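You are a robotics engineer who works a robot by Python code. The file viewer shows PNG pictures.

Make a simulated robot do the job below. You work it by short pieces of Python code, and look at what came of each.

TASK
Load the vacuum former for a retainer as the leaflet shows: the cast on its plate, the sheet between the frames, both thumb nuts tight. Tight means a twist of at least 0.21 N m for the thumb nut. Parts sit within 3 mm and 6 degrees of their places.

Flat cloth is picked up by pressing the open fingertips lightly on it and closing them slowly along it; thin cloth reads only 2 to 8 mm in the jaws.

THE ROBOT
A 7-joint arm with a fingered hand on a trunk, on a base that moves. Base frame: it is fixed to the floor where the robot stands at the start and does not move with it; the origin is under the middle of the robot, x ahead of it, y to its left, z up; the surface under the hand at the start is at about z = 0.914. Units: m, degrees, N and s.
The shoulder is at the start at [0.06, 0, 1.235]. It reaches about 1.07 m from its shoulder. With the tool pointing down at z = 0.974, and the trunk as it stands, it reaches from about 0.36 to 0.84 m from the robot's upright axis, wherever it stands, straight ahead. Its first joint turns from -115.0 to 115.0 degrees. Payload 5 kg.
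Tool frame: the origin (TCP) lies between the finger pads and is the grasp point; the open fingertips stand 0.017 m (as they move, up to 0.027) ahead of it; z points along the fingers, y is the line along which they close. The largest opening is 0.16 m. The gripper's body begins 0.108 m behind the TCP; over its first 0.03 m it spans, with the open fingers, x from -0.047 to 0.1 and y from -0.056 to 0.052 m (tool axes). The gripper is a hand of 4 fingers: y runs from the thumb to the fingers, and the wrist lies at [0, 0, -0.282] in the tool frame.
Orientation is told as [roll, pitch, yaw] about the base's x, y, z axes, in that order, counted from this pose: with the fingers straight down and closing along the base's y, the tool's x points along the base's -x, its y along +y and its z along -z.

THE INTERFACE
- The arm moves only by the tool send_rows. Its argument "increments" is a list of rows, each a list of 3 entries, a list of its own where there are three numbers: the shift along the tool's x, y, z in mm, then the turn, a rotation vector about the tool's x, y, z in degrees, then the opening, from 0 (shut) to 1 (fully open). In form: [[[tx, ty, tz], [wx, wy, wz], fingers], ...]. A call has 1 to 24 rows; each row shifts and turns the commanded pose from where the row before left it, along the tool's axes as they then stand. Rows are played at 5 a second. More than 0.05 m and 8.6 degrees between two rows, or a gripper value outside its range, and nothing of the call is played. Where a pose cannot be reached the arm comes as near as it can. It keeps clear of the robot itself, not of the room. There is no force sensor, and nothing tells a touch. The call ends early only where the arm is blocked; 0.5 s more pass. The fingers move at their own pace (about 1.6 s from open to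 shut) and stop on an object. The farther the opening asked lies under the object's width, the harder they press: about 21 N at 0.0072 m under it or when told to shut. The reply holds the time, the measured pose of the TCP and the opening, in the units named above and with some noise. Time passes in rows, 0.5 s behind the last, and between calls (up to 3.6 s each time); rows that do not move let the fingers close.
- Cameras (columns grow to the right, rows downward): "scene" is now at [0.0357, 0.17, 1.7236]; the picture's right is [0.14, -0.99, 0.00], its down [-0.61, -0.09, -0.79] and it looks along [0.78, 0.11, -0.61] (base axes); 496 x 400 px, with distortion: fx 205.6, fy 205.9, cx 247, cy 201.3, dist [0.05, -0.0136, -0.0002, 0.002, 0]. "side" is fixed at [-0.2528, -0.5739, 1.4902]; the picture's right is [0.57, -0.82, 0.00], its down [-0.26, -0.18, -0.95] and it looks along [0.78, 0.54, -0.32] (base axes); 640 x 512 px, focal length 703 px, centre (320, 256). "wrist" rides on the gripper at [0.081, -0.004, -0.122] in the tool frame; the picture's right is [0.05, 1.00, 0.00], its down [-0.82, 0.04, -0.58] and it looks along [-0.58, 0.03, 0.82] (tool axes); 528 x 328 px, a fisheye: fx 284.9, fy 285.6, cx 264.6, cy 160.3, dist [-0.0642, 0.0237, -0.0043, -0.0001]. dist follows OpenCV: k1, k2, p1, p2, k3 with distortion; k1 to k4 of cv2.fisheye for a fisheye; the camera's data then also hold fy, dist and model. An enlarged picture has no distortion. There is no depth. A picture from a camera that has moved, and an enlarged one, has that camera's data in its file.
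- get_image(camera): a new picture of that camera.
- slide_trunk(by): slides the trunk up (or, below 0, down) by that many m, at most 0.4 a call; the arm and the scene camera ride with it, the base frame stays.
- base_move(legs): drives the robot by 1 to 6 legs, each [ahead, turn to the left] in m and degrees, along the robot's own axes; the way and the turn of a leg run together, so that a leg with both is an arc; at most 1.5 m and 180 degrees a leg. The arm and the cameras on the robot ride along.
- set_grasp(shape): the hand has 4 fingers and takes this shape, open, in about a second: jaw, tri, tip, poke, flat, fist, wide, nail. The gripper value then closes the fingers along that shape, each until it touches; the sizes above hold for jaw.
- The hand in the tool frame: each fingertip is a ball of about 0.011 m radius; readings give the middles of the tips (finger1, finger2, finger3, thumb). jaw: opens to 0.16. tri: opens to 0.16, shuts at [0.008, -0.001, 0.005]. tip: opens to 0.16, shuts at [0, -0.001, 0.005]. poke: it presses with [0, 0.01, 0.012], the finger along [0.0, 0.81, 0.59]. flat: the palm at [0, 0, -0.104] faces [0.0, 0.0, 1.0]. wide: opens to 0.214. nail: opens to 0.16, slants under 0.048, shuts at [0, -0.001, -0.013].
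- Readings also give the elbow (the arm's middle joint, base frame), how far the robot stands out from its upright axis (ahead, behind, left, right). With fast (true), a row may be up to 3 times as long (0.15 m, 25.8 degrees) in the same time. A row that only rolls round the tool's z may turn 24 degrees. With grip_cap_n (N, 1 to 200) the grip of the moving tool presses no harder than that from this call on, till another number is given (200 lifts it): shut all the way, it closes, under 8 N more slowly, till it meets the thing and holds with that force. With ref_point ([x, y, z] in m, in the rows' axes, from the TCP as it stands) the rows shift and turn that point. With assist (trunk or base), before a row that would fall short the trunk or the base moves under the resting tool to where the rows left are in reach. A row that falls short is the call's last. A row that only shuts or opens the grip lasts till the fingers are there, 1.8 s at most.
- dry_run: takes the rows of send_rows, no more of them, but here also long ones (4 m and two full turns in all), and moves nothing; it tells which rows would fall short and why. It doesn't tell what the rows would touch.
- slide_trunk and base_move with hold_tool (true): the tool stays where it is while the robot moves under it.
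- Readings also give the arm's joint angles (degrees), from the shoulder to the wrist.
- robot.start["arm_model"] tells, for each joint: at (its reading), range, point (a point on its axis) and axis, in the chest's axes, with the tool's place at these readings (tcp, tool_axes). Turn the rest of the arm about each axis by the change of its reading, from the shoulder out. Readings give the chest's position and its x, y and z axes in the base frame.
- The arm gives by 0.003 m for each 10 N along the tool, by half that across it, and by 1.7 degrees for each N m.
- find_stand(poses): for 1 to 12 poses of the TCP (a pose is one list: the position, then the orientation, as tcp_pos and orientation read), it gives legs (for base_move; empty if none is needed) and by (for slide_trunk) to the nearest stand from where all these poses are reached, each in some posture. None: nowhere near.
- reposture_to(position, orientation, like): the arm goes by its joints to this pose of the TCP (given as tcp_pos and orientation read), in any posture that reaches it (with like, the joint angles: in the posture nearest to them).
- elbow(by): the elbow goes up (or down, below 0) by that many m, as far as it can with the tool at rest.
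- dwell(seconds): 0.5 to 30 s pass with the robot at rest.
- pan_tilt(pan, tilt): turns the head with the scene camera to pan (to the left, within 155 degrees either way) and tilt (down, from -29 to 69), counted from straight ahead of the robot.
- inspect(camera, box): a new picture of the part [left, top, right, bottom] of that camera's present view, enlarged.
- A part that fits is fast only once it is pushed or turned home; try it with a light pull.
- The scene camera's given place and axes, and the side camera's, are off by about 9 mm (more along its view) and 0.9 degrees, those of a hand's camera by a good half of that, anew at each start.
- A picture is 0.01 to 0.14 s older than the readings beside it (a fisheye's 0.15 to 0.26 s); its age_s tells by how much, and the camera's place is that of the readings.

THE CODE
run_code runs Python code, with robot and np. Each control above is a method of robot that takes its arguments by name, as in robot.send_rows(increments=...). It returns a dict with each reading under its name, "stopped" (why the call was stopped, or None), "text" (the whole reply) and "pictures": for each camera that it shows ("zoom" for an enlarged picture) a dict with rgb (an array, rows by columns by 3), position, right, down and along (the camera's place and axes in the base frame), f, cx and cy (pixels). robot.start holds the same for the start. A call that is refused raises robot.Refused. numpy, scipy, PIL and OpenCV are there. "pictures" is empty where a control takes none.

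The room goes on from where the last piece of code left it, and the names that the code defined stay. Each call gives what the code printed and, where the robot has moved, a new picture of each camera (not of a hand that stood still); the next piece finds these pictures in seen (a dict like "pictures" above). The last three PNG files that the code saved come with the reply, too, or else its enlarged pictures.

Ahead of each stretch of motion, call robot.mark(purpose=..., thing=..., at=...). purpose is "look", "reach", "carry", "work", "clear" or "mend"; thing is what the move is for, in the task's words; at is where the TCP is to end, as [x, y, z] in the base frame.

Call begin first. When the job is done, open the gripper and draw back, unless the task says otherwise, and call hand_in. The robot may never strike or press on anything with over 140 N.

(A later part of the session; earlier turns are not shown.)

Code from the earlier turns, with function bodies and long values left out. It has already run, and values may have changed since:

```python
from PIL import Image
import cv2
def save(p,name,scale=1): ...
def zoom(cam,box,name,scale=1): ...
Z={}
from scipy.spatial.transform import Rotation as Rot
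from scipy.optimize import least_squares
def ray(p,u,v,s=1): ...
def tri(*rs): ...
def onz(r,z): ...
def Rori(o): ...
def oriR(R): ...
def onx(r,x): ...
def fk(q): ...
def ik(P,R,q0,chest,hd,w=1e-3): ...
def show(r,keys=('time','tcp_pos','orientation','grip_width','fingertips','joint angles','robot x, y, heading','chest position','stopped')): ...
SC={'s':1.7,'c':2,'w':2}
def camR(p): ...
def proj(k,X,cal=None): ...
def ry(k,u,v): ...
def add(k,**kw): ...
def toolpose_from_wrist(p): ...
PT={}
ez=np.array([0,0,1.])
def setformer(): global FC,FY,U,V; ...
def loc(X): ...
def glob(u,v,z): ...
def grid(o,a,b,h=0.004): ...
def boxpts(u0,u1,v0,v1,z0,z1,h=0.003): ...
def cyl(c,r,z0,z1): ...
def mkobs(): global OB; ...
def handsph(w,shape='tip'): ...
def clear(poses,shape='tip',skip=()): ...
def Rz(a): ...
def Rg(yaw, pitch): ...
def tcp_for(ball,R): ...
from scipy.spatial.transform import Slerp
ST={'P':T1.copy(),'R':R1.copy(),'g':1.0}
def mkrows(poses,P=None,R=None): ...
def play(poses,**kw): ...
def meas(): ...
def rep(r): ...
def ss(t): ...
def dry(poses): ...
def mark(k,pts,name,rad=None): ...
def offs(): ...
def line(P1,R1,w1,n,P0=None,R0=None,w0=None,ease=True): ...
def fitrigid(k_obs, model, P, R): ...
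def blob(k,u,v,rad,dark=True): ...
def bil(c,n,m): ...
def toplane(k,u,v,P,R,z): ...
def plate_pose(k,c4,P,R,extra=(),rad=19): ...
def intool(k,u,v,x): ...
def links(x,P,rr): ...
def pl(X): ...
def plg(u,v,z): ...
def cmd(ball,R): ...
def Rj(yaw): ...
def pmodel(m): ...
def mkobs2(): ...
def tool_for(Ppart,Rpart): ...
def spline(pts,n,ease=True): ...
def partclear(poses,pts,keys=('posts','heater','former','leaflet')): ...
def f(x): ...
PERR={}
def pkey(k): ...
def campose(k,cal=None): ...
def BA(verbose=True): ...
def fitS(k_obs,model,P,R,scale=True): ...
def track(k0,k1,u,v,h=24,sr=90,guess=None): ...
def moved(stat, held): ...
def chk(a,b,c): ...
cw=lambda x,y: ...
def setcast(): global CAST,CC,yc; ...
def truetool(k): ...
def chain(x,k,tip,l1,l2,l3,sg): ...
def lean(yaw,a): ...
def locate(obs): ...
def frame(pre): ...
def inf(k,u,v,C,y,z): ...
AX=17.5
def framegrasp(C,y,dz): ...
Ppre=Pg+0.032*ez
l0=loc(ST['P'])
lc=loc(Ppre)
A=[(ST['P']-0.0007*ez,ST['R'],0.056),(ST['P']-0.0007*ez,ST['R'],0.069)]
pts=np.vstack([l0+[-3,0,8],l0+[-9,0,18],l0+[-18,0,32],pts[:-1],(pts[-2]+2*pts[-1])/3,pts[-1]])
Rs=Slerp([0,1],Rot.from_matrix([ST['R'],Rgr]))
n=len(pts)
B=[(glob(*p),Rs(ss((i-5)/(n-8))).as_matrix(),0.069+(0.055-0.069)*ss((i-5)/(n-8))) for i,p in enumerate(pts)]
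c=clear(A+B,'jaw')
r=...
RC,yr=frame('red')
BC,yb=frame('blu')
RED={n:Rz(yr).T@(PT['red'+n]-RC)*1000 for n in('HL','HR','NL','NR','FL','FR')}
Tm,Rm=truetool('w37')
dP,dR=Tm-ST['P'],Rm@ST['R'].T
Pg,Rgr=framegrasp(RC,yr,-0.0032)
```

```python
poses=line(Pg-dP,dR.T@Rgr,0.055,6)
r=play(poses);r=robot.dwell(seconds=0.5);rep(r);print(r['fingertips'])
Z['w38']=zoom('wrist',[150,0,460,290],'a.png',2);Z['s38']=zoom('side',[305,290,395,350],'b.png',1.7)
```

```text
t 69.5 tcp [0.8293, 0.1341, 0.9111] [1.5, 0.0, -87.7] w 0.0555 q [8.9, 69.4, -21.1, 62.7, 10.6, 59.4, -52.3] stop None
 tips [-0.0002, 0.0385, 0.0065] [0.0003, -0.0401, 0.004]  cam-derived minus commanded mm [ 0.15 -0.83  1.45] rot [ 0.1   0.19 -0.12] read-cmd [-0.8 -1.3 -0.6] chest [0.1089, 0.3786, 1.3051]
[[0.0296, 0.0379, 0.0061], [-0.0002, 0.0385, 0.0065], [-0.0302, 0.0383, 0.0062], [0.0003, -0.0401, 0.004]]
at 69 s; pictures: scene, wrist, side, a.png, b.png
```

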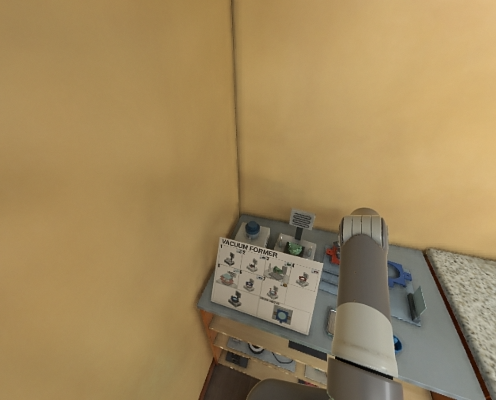

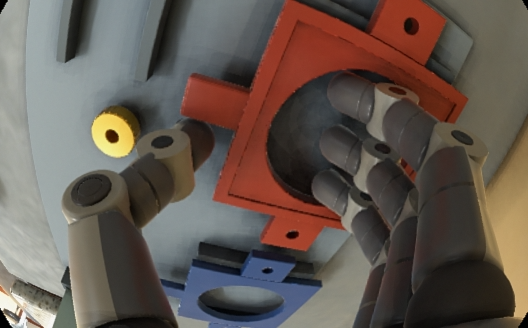

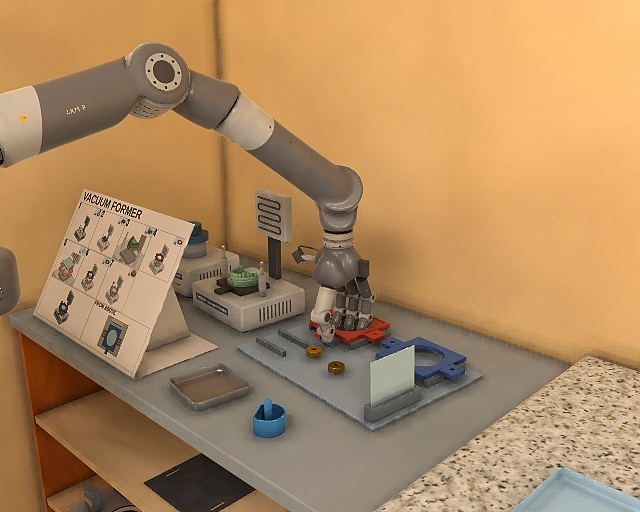

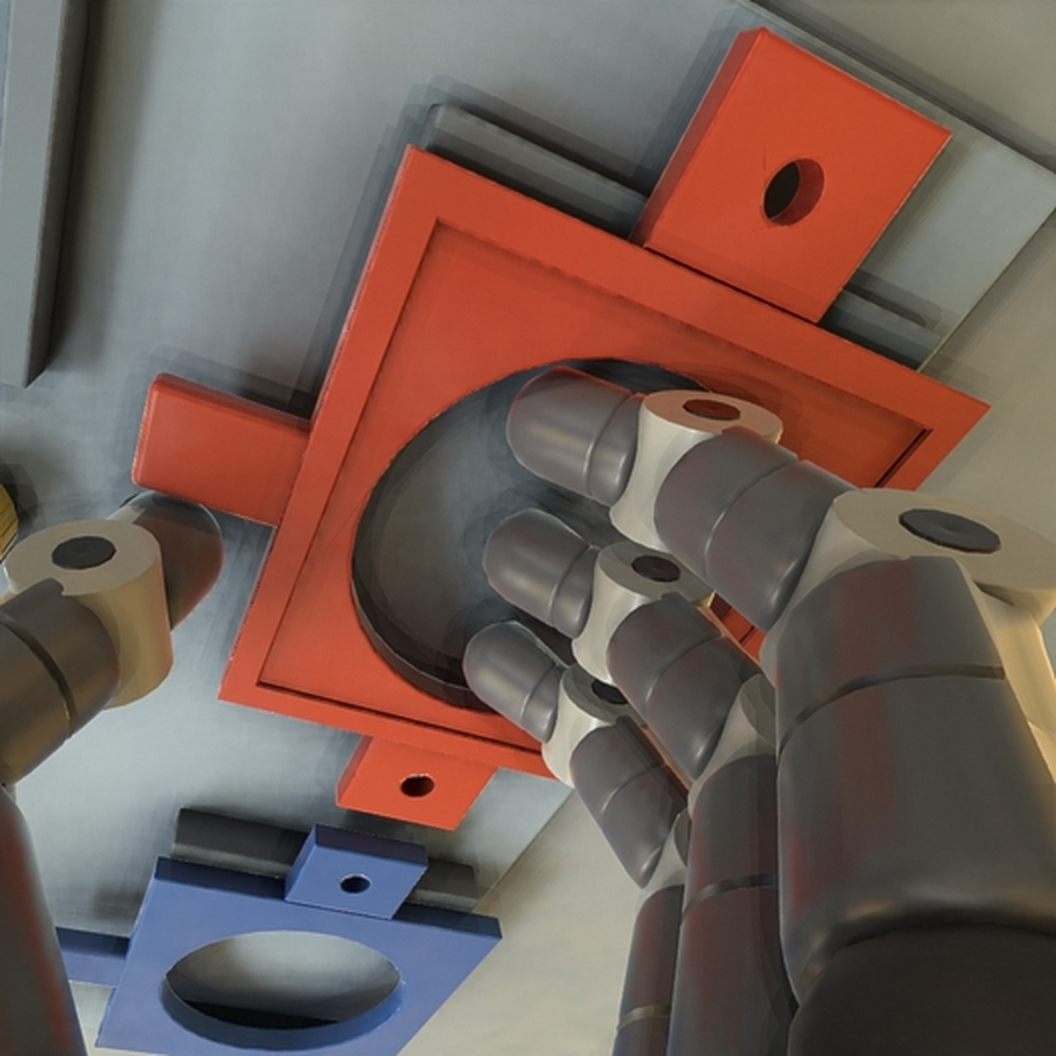

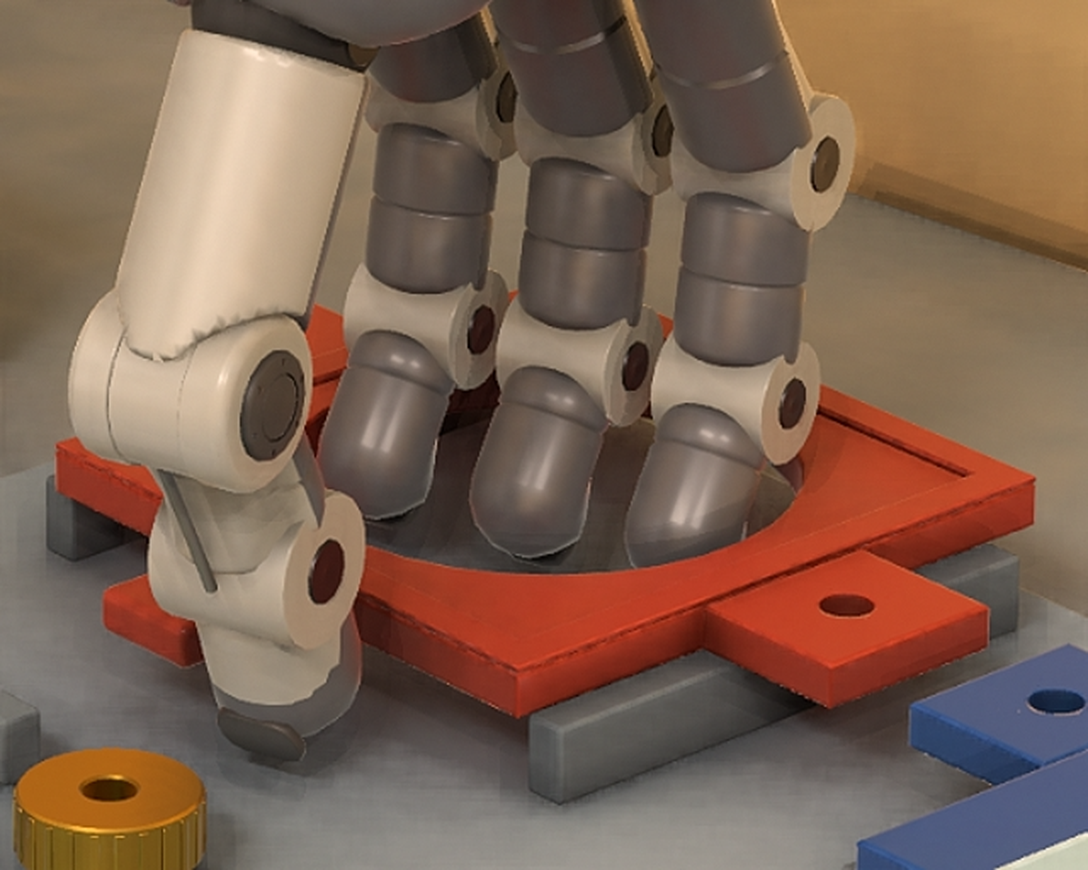

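```python
fob=[('HL',794,192),('HR',417,786),('NL',409,146),('FL',990,407),('NR',219,699)]
P14,R14,sc,res=fitS([('w38',)+c for c in fob],RED,RC,Rz(yr),False);Tm,Rm=meas()
print(P14,Rot.from_matrix(R14).as_euler('xyz',degrees=True),res.round(1));h=(np.array(r['fingertips'])@Rm.T+Tm-P14)@R14*1000;print(h)
T38,R38=Tm,Rm
dz=np.clip(-3.3-h[:,2].mean(),-1.5,1.5)/1000;Pn=ST['P']+dz*ez
r=play([(Pn,ST['R'],0.046)]+[(Pn,ST['R'],0.024)]*3);rep(r);print(r['fingertips'])
Z['w39']=zoom('wrist',[150,0,460,290],'a.png',2)
if r['grip_width']>0.025:
    robot.mark(purpose='carry',thing='red frame',at=glob(-41,-13,57).round(4).tolist())
    r=play(line(Pn+0.04*ez-0.006*U,ST['R'],0.024,5));rep(r);print(r['fingertips'])
    Z['w40']=zoom('wrist',[150,0,460,290],'b.png',2);Z['s39']=zoom('side',[300,272,390,332],'c.png',1.7)
```

```text
[0.8729 0.1361 0.9124] [  0.1494  -0.1007 -14.9983] [-1.1 -0.8 -0.3 -0.7  1.4  1.1  0.9 -0.3 -1.5  0.4  0. ]
[[-13.2993  27.0461  -4.437 ]
 [ -3.8097  -1.21    -4.7576]
 [  4.9613 -29.8992  -4.3955]
 [-78.9997 -24.239   -3.9815]]
t 71.3 tcp [0.8303, 0.1346, 0.9132] [1.6, -0.1, -87.7] w 0.0299 q [8.9, 69.3, -21.2, 62.9, 10.6, 59.3, -52.2] stop None
 tips [-0.0003, 0.0158, 0.0024] [-0.0002, -0.0248, 0.0031]  cam-derived minus commanded mm [ 1.1  -0.44  0.93] rot [ 0.07  0.04 -0.32] read-cmd [ 0.2 -0.8  0.4] chest [0.1089, 0.3786, 1.3051]
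[[0.03, 0.0259, 0.006], [-0.0003, 0.0158, 0.0024], [-0.0305, 0.0282, 0.0059], [-0.0002, -0.0248, 0.0031]]
t 72.7 tcp [0.8255, 0.1358, 0.9522] [1.9, 0.0, -87.7] w 0.0295 q [8.3, 64.3, -21.5, 66.6, 9.3, 60.7, -53.0] stop None
 tips [0.0003, 0.0174, 0.0038] [0.0009, -0.0254, 0.0026]  cam-derived minus commanded mm [ 1.92 -0.99  1.08] rot [ 0.11 -0.08 -0.27] read-cmd [ 1.2 -1.1 -0.6] chest [0.1091, 0.3785, 1.3051]
[[0.03, 0.0259, 0.006], [0.0003, 0.0174, 0.0038], [-0.0299, 0.0279, 0.0073], [0.0009, -0.0254, 0.0026]]
at 73 s; pictures: scene, wrist, side, a.png, b.png, c.png
```

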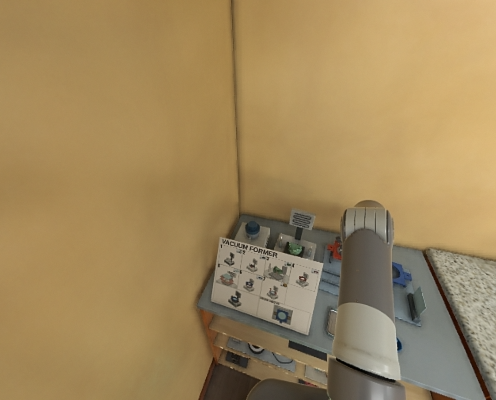

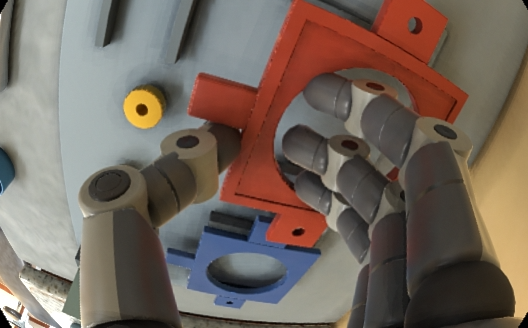

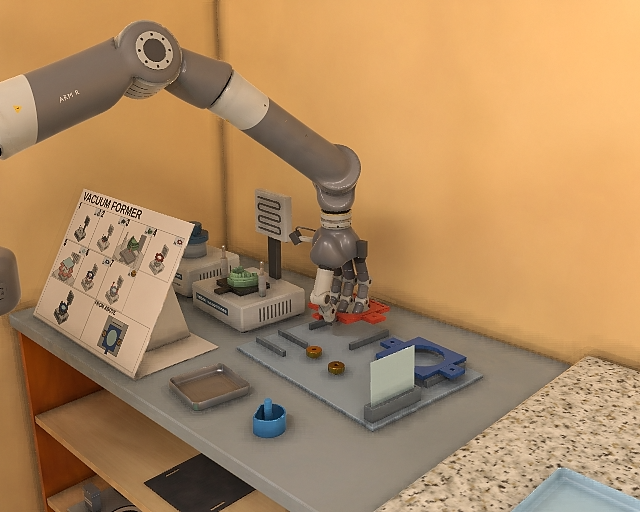

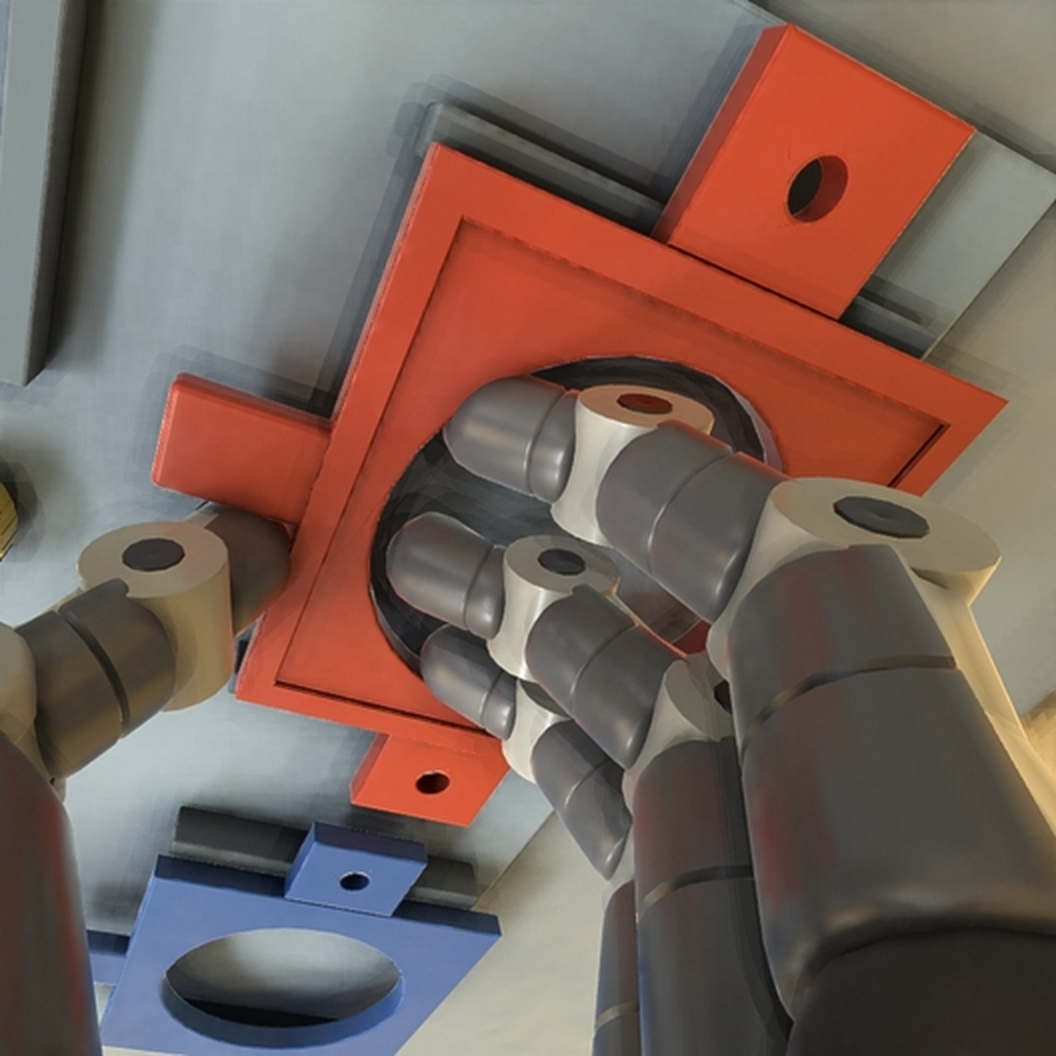

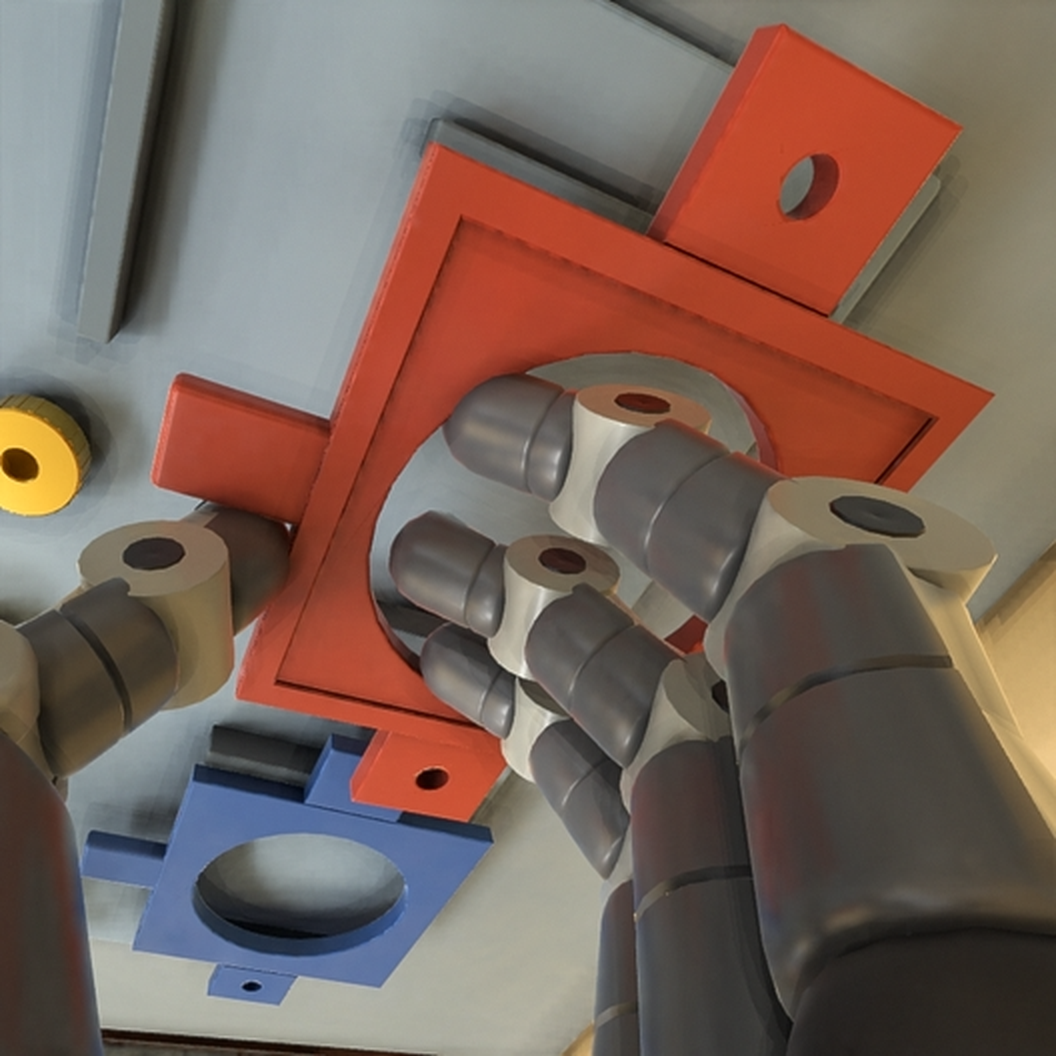

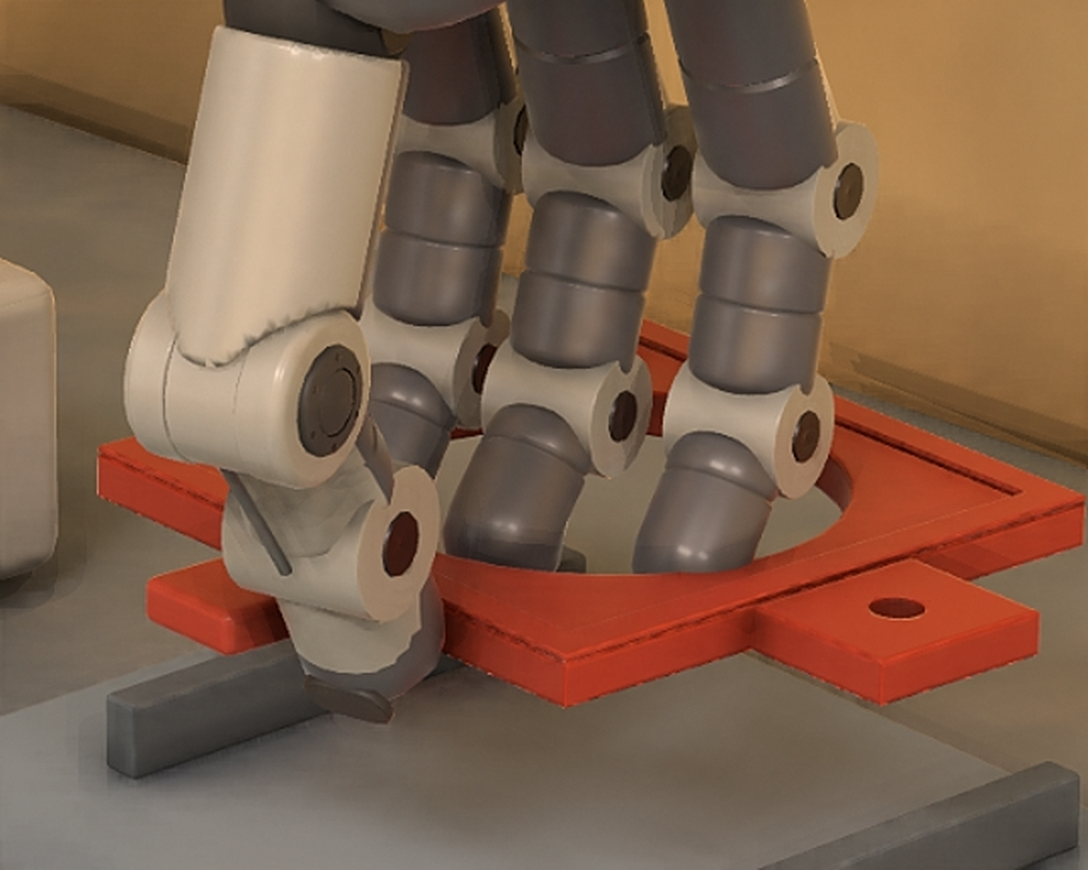

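```python
fob=[('HL',809,187),('HR',431,778),('NL',434,143),('FL',994,395),('NR',237,698)]
Tm,Rm=meas()
P15,R15,sc,res=fitS([('w40',)+c for c in fob],RED,Tm+Rm@R38.T@(P14-T38),Rm@R38.T@R14,False)
print(Rot.from_matrix(R15).as_euler('xyz',degrees=True),res.round(1));print((np.array(r['fingertips'])@Rm.T+Tm-P15)@R15*1000)
INH=(Rm.T@(P15-Tm),Rm.T@R15)
Pe,Re=tool_for(glob(0,0,90),Rz(FY));le=loc(Pe);print(le,oriR(Re))
dP=np.array([.0012,.0,.0015]);dR=Rot.from_rotvec(np.radians([.23,-.05,0])).as_matrix()
l0=loc(ST['P']);print(l0)
pts,t=spline([l0,[30,-252,50],[-5,-225,95],[-40,-170,114],[-50,-90,114],[le[0]-6,le[1]-22,108],[le[0]-1,le[1]-2,le[2]+5],le],18)
Rs=Slerp([0,1],Rot.from_matrix([ST['R'],dR.T@Re]))
poses=[(glob(*p)-dP*tt,Rs(ss(tt*1.5)).as_matrix(),0.024) for p,tt in zip(pts,t)]
c=clear([(p,R,.034) for p,R,w in poses],'jaw');print(c)
framepts=np.vstack([grid(np.array([-.059,-.059,z]),np.array([.118,0,0]),np.array([0,.118,0]),.003) for z in(0,-.008)]+[grid(np.array([-.018,-.089,-.008]),np.array([.036,0,0]),np.array([0,.178,0]),.003)])
pc=partclear(poses,framepts);print(pc,partclear(poses[:-2],framepts),max(np.linalg.norm(a[0]) for a in mkrows(poses)))
if min(v[0] for v in c.values())>5 and min(v[0] for v in pc.values())>2:
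    r=play(poses);r=robot.dwell(seconds=0.5);rep(r);print(r['fingertips'])
    Z['w41']=zoom('wrist',[150,0,460,290],'a.png',2);Z['s40']=zoom('side',[205,222,295,294],'b.png',1.7);Z['w42']=zoom('wrist',[380,0,450,60],'c.png',2)
```

```text
[  0.0777   1.4814 -14.9357] [-0.7 -1.3  0.4 -0.1  1.3  1.6  0.5 -0.2 -2.  -0.3 -0. ]
[[-28.2835  22.1711  -3.1138]
 [-27.7378  -8.7292  -1.1007]
 [ -8.6143 -34.454   -3.7592]
 [-68.8053 -20.8079  -2.1953]]
[-44.4508 -14.1829  91.7666] [  3.0637  -0.5221 -87.8826]
[  48.1288 -258.8131    8.61  ]
{'leaflet': (np.float64(51.5), 11, (0, -56, -56)), 'heater': (np.float64(44.8), 17, (-30, 54, -55)), 'posts': (np.float64(19.9), 14, (-30, 27, 6)), 'former': (np.float64(73.3), 17, (0, -29, 4)), 'sheet': (np.float64(219.8), 0, (-26, -34, -125))}
{'posts': (np.float64(3.2), 17), 'heater': (np.float64(18.9), 11), 'former': (np.float64(53.1), 0), 'leaflet': (np.float64(100.8), 12)} {'posts': (np.float64(16.9), 15), 'heater': (np.float64(18.9), 11), 'former': (np.float64(53.1), 0), 'leaflet': (np.float64(100.8), 12)} 25.999011923532787
t 77.4 tcp [0.7963, 0.3963, 1.0343] [3.1, -0.5, -87.8] w 0.0292 q [-19.0, 46.7, -23.9, 88.5, 8.9, 54.2, -30.6] stop None
 tips [0.0003, 0.0174, 0.0038] [0.0001, -0.0266, 0.0045]  cam-derived minus commanded mm [ 1.34 -0.12  1.38] rot [0.28 0.04 0.18] read-cmd [-1.  -0.9 -0.2] chest [0.109, 0.3791, 1.3041]
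[[0.0299, 0.0253, 0.0059], [0.0003, 0.0174, 0.0038], [-0.0304, 0.0268, 0.0062], [0.0001, -0.0266, 0.0045]]
at 77 s; pictures: scene, wrist, side, a.png, b.png, c.png
```

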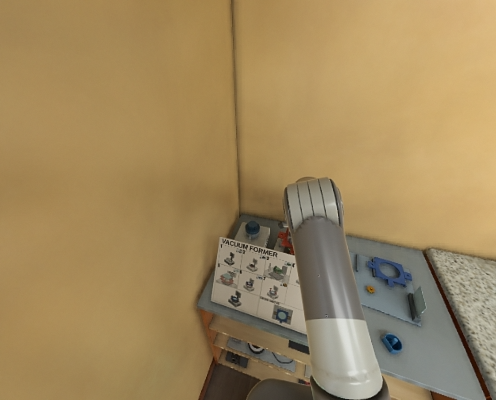

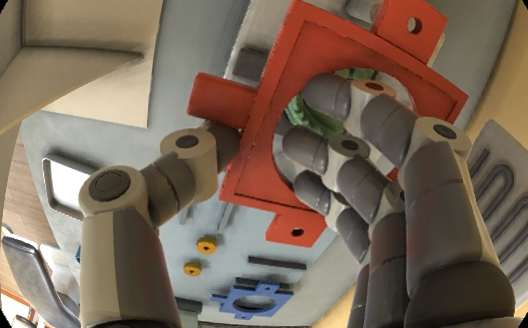

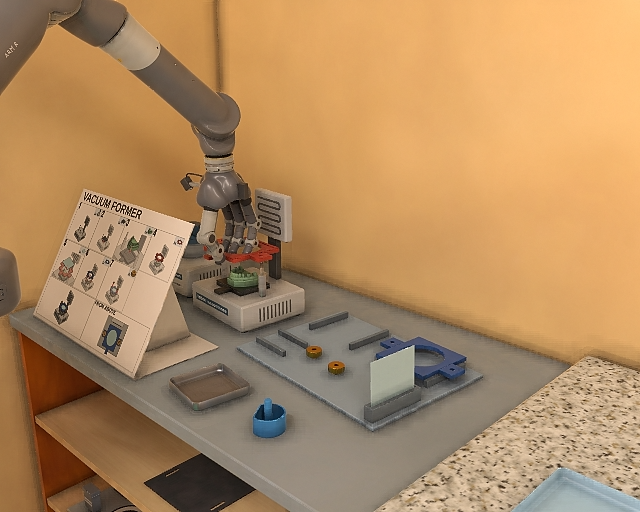

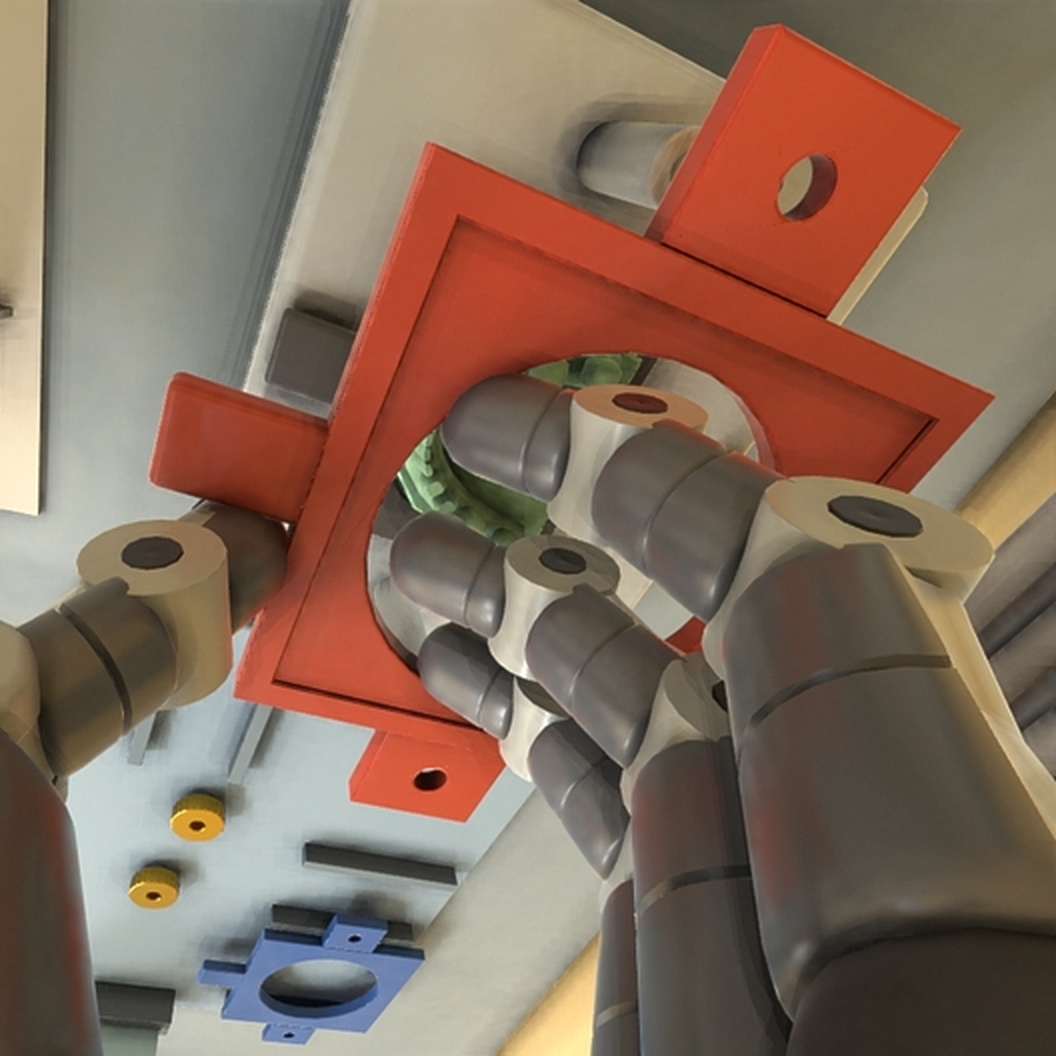

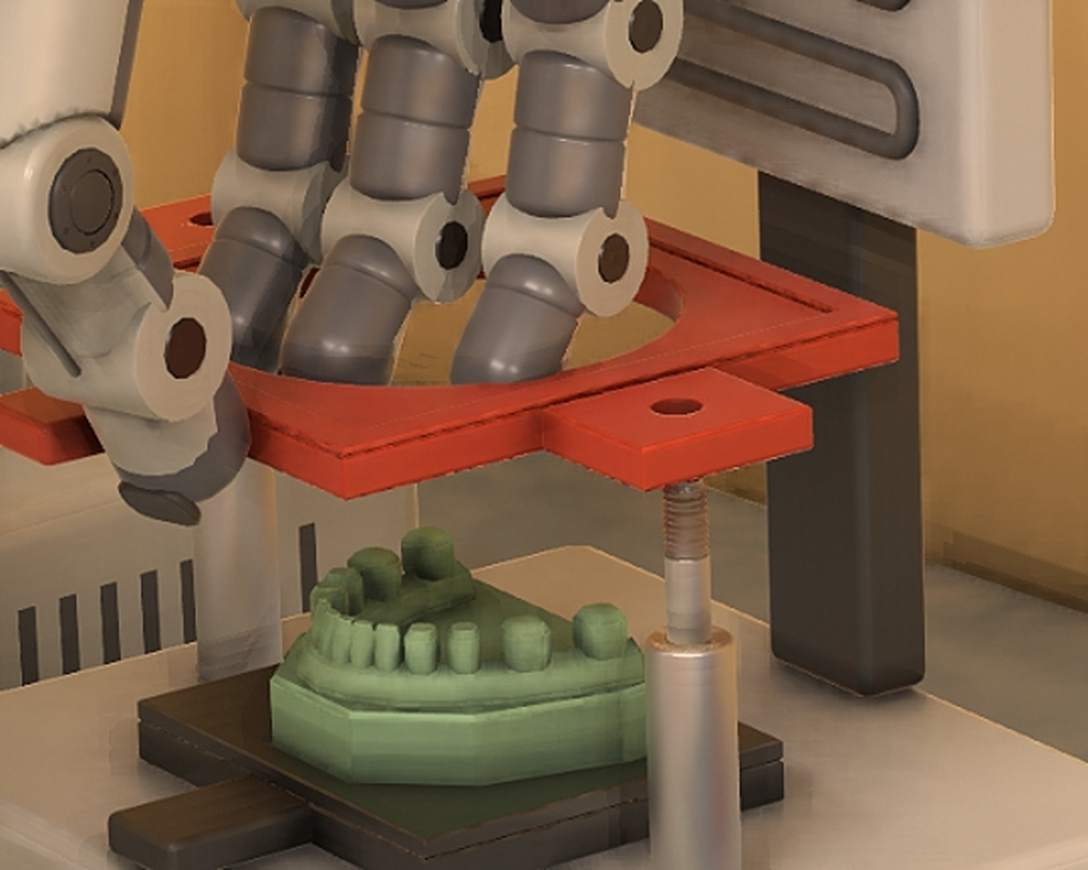

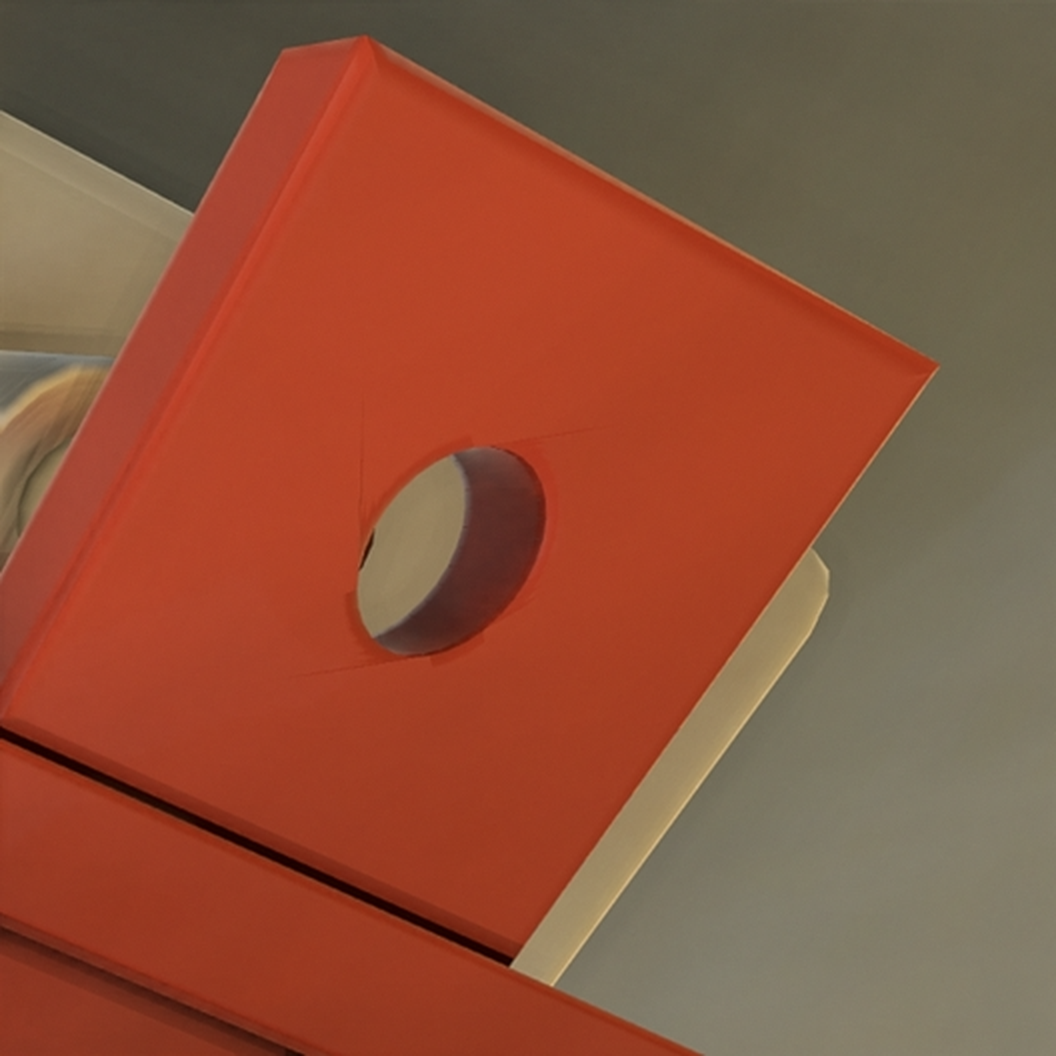

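```python
Z['c12']=zoom('scene',[268,222,304,251],'a.png',2)
Z['s41']=zoom('side',[240,240,290,280],'b.png',1.7)
Z['w43']=zoom('wrist',[170,195,330,325],'c.png',2)
```

```text
at 77 s; pictures: a.png, b.png, c.png
```

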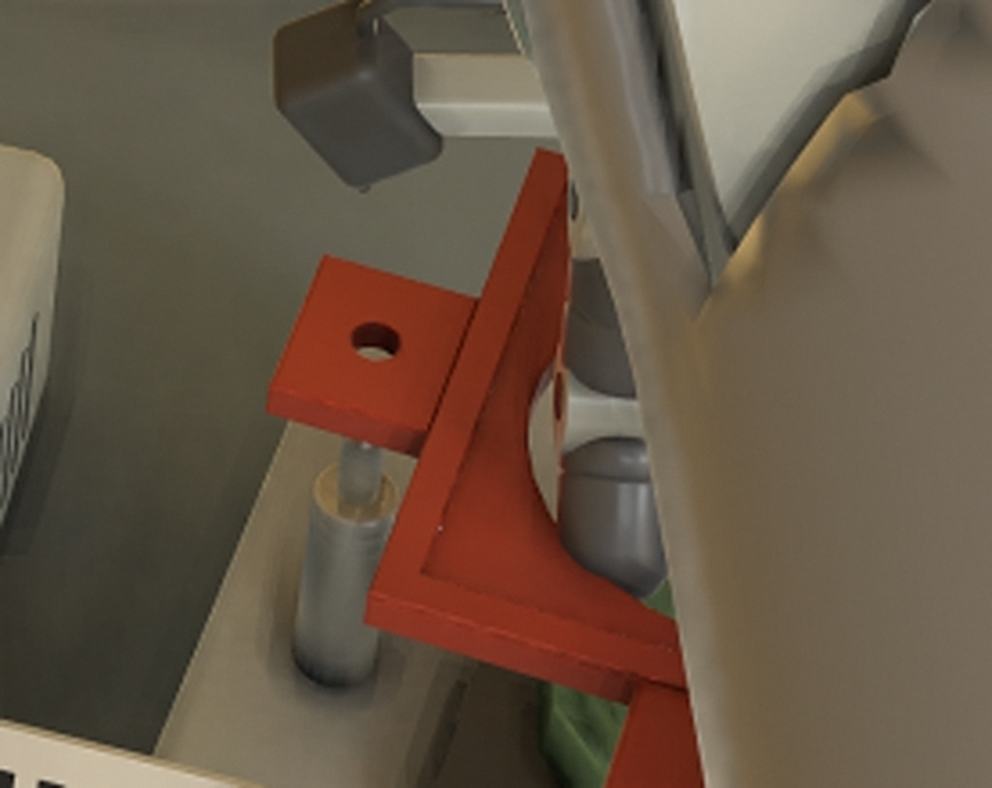

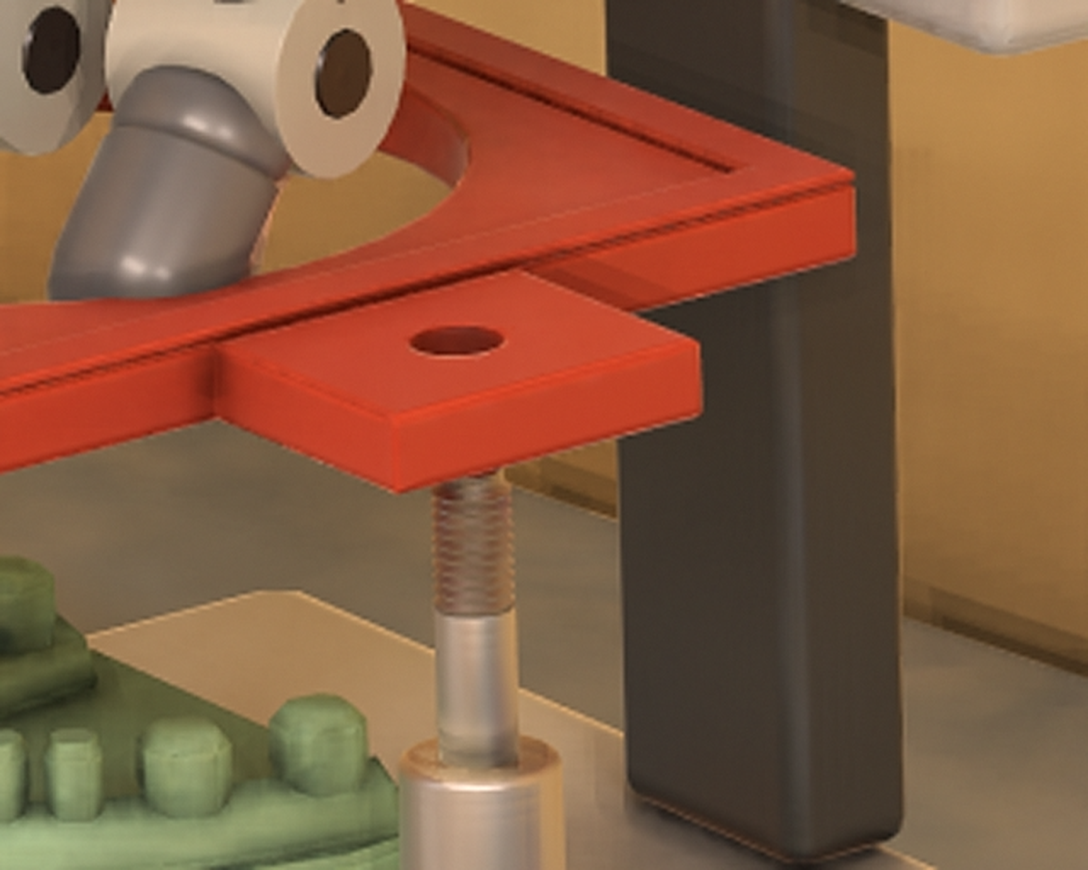

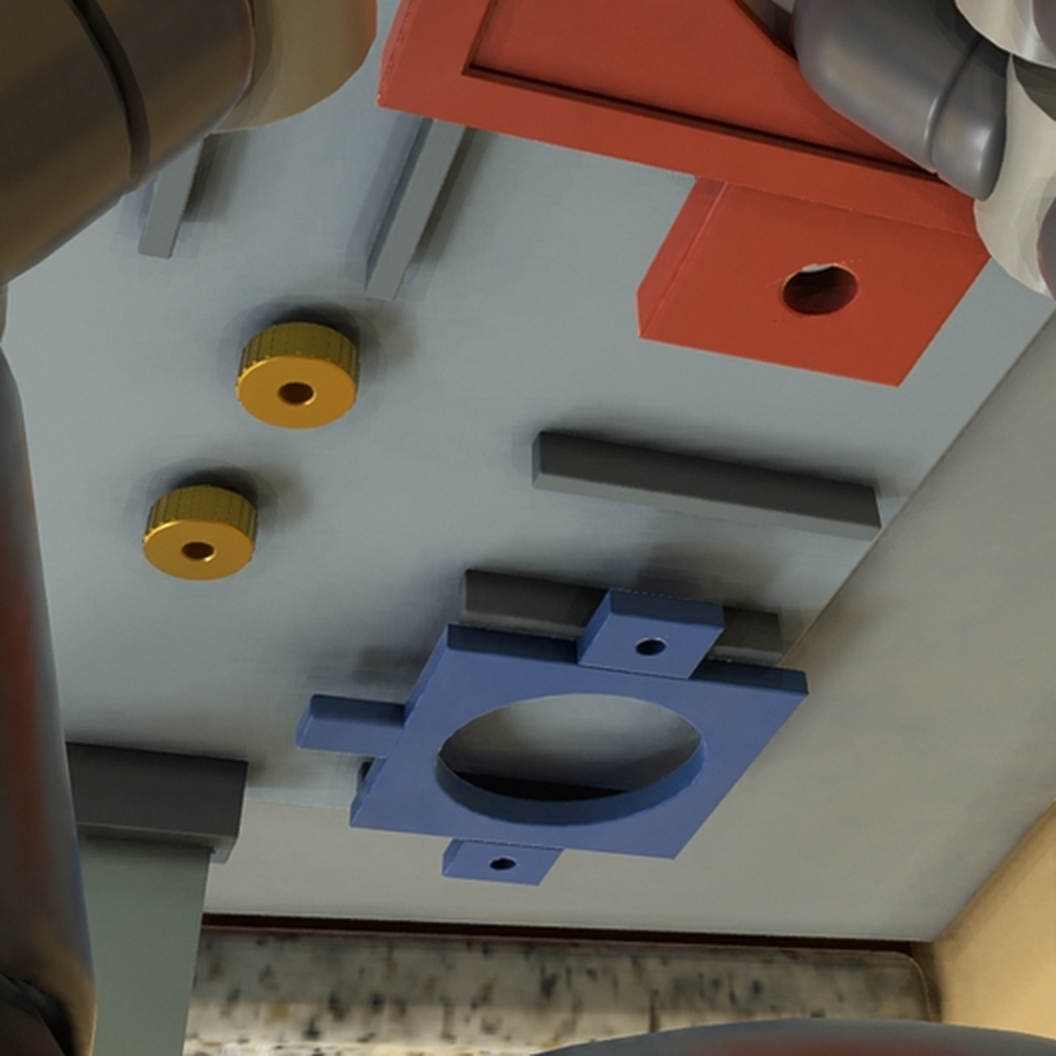

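```python
def joint(held,static,model,P,R):
    keys=sorted({pkey(o[0]) for o in held+static if o[0][0]!='s'})
    wt=lambda k: 1/max(1,Z[k]['f']/{'w':1000,'s':4500,'c':1300}[k[0]])
    def f(x):
        for i,ky in enumerate(keys): PERR[ky]=x[6+6*i:12+6*i]
        Rx=Rot.from_rotvec(x[3:6]).as_matrix()@R
        a=[(proj(k,P+x[:3]+Rx@np.array(model[n])/1000)-[u,v])*wt(k) for k,n,u,v in held]
        b=[(proj(k,PT[n] if isinstance(n,str) else n)-[u,v])*wt(k) for k,n,u,v in static]
        return np.r_[np.concatenate(a+b),(x[6:].reshape(-1,6)/np.array([.0015]*3+[.003]*3)).ravel()]
    s=least_squares(f,np.zeros(6+6*len(keys)),x_scale=.001,loss='soft_l1',f_scale=1.5);res=f(s.x)
    print('res',[(o[0],o[1] if isinstance(o[1],(str,tuple)) else '',res[2*i:2*i+2].round(1).tolist()) for i,o in enumerate(held+static)])
    P,R=P+s.x[:3],Rot.from_rotvec(s.x[3:6]).as_matrix()@R
    print('part',loc(P).round(2),Rot.from_matrix(Rz(FY).T@R).as_euler('xyz',degrees=True).round(2),'cam corr',(s.x[6:]*1000).round(1));return P,R
PT['baseL']=glob(0,74,-.5)
held=[('w41','HL',807,187),('w41','NL',432,142),('w41','FL',994,396),('w43','HR',819,289),('w43','NR',381,105),('s41','HR',457,340),('s41','FR',853,175),('s40','NR',342,457),('c12','HL',376,341),('c12','NL',367,592),('c12','FL',538,148)]
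static=[('w43','nut1',296,393),('w43','nut2',198,551),('w43','bluHL',650,647),('w43','bluHR',502,863),('w43','bluFR',673,858),('w43','bluNR',350,826),('c12','shL',355,493),('c12','baseL',335,657)]
Tm,Rm=meas();P16,R16=joint(held,static,RED,Tm+Rm@INH[0],Rm@INH[1])
print([loc(P16+R16@(RED[n]+[0,0,-8])/1000).round(2) for n in('HL','HR')],[loc(PT[n]).round(2) for n in('postL','postR')])
def circ(c,r,n=48): return [c+r*np.array([np.cos(t),np.sin(t),0]) for t in np.linspace(0,2*np.pi,n,endpoint=False)]
def dots(k,pts,name,crop=None,sc=1):
    s=SC[k[0]]*sc;im=cv2.resize(Z[k]['rgb'],None,fx=s,fy=s,interpolation=cv2.INTER_CUBIC)
    for q in np.atleast_2d(proj(k,np.array(pts)))*sc-.5: cv2.circle(im,tuple(np.round(q).astype(int)),1,(0,255,0),-1)
    if crop: im=im[int(crop[1]*sc):int(crop[3]*sc),int(crop[0]*sc):int(crop[2]*sc)]
    Image.fromarray(im).save(name)
dots('w41',circ(PT['baseL'],.008)+circ(PT['shL']-.0007*ez,.008)+circ(PT['postL'],.003),'a.png',(540,60,880,300),3)
dots('s41',circ(PT['shR'],.004)+circ(PT['postR']-.0145*ez,.004)+circ(P16+R16@RED['HR']/1000,.0044),'b.png')
```

```text
res [('w41', 'HL', [-0.5, -1.0]), ('w41', 'NL', [2.3, 1.6]), ('w41', 'FL', [0.2, 0.2]), ('w43', 'HR', [0.7, 0.1]), ('w43', 'NR', [-2.8, -0.6]), ('s41', 'HR', [-0.3, 1.7]), ('s41', 'FR', [-0.9, -0.3]), ('s40', 'NR', [2.5, -1.8]), ('c12', 'HL', [-0.6, 0.2]), ('c12', 'NL', [0.7, 0.7]), ('c12', 'FL', [0.0, -0.3]), ('w43', 'nut1', [-0.0, 1.0]), ('w43', 'nut2', [0.1, -0.1]), ('w43', 'bluHL', [-0.0, -0.9]), ('w43', 'bluHR', [0.6, 0.2]), ('w43', 'bluFR', [0.1, 0.5]), ('w43', 'bluNR', [-0.5, -0.5]), ('c12', 'shL', [0.8, -0.7]), ('c12', 'baseL', [-1.0, 0.1])]
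part [-0.69  0.6  89.51] [-0.34 -0.43 -0.06] cam corr [ 0.2  0.3 -0.3 -0.4 -0.5 -0.1 -0.3 -1.1 -0.2 -1.1 -0.3  1.8]
[array([-0.54, 74.51, 81.06]), array([ -0.71, -73.41,  81.95])] [array([-0.02, 73.85, 77.11]), array([  0.  , -73.9 ,  77.22])]
at 77 s; pictures: a.png, b.png
```

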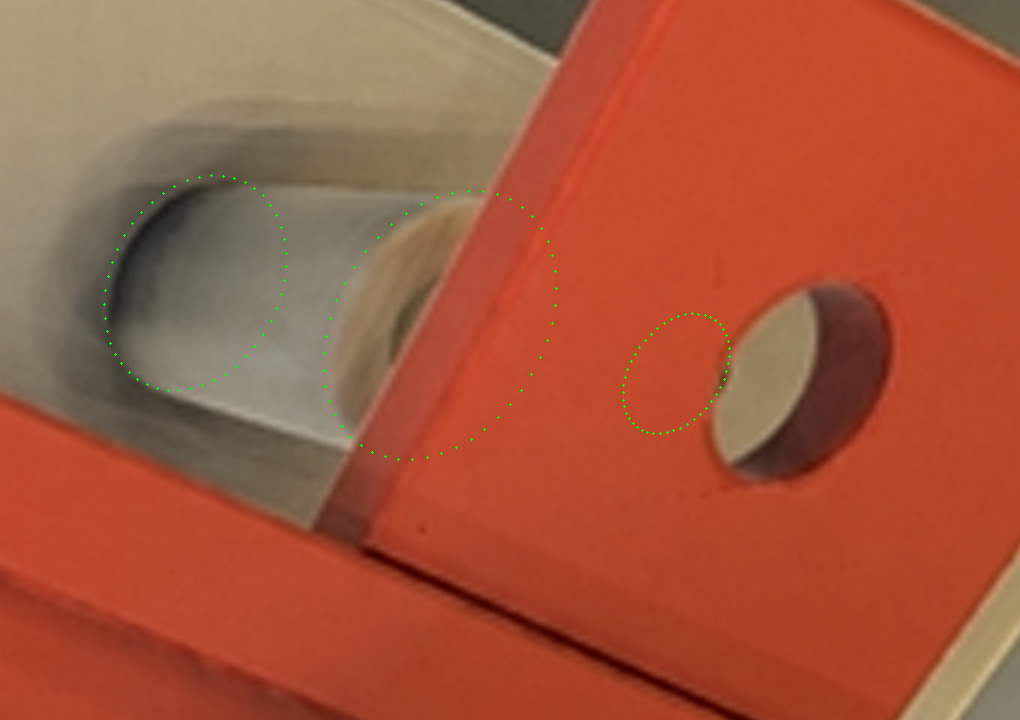

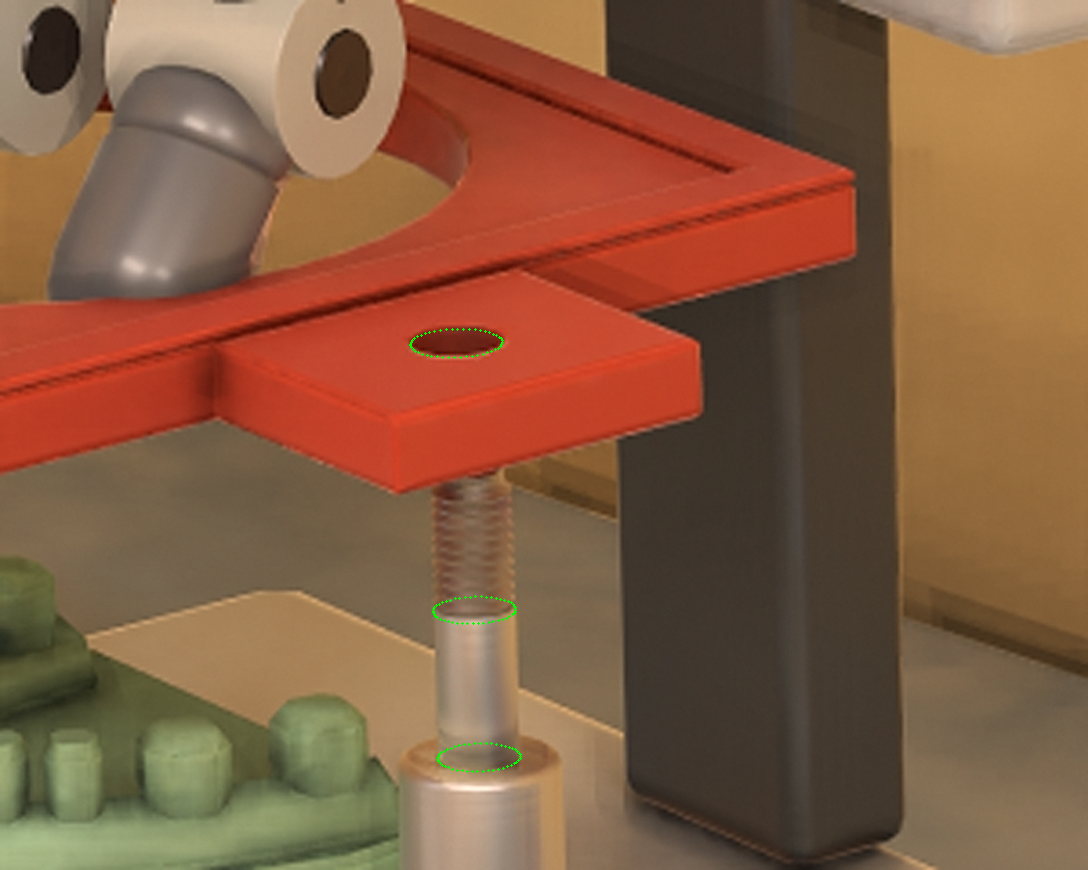

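```python
Pa=ST['P']+0.00065*U-0.00055*V
r=play([(Pa-d*ez/1000,ST['R'],.024) for d in(1,2.8,5,7.5,10,12)]);rep(r)
Z['w44']=zoom('wrist',[150,0,460,290],'a.png',2);Z['s42']=zoom('side',[240,240,290,280],'b.png',1.7)
```

```text
t 78.9 tcp [0.7991, 0.3957, 1.0218] [3.1, -0.5, -87.8] w 0.0292 q [-18.5, 48.1, -23.4, 88.1, 9.6, 53.1, -30.5] stop None
 tips [0.0003, 0.0174, 0.0038] [0.0001, -0.0266, 0.0045]  cam-derived minus commanded mm [1.53 0.09 0.95] rot [ 0.24 -0.01  0.16] read-cmd [ 1.3 -0.8 -0.7] chest [0.109, 0.3791, 1.3041]
at 79 s; pictures: scene, wrist, side, a.png, b.png
```

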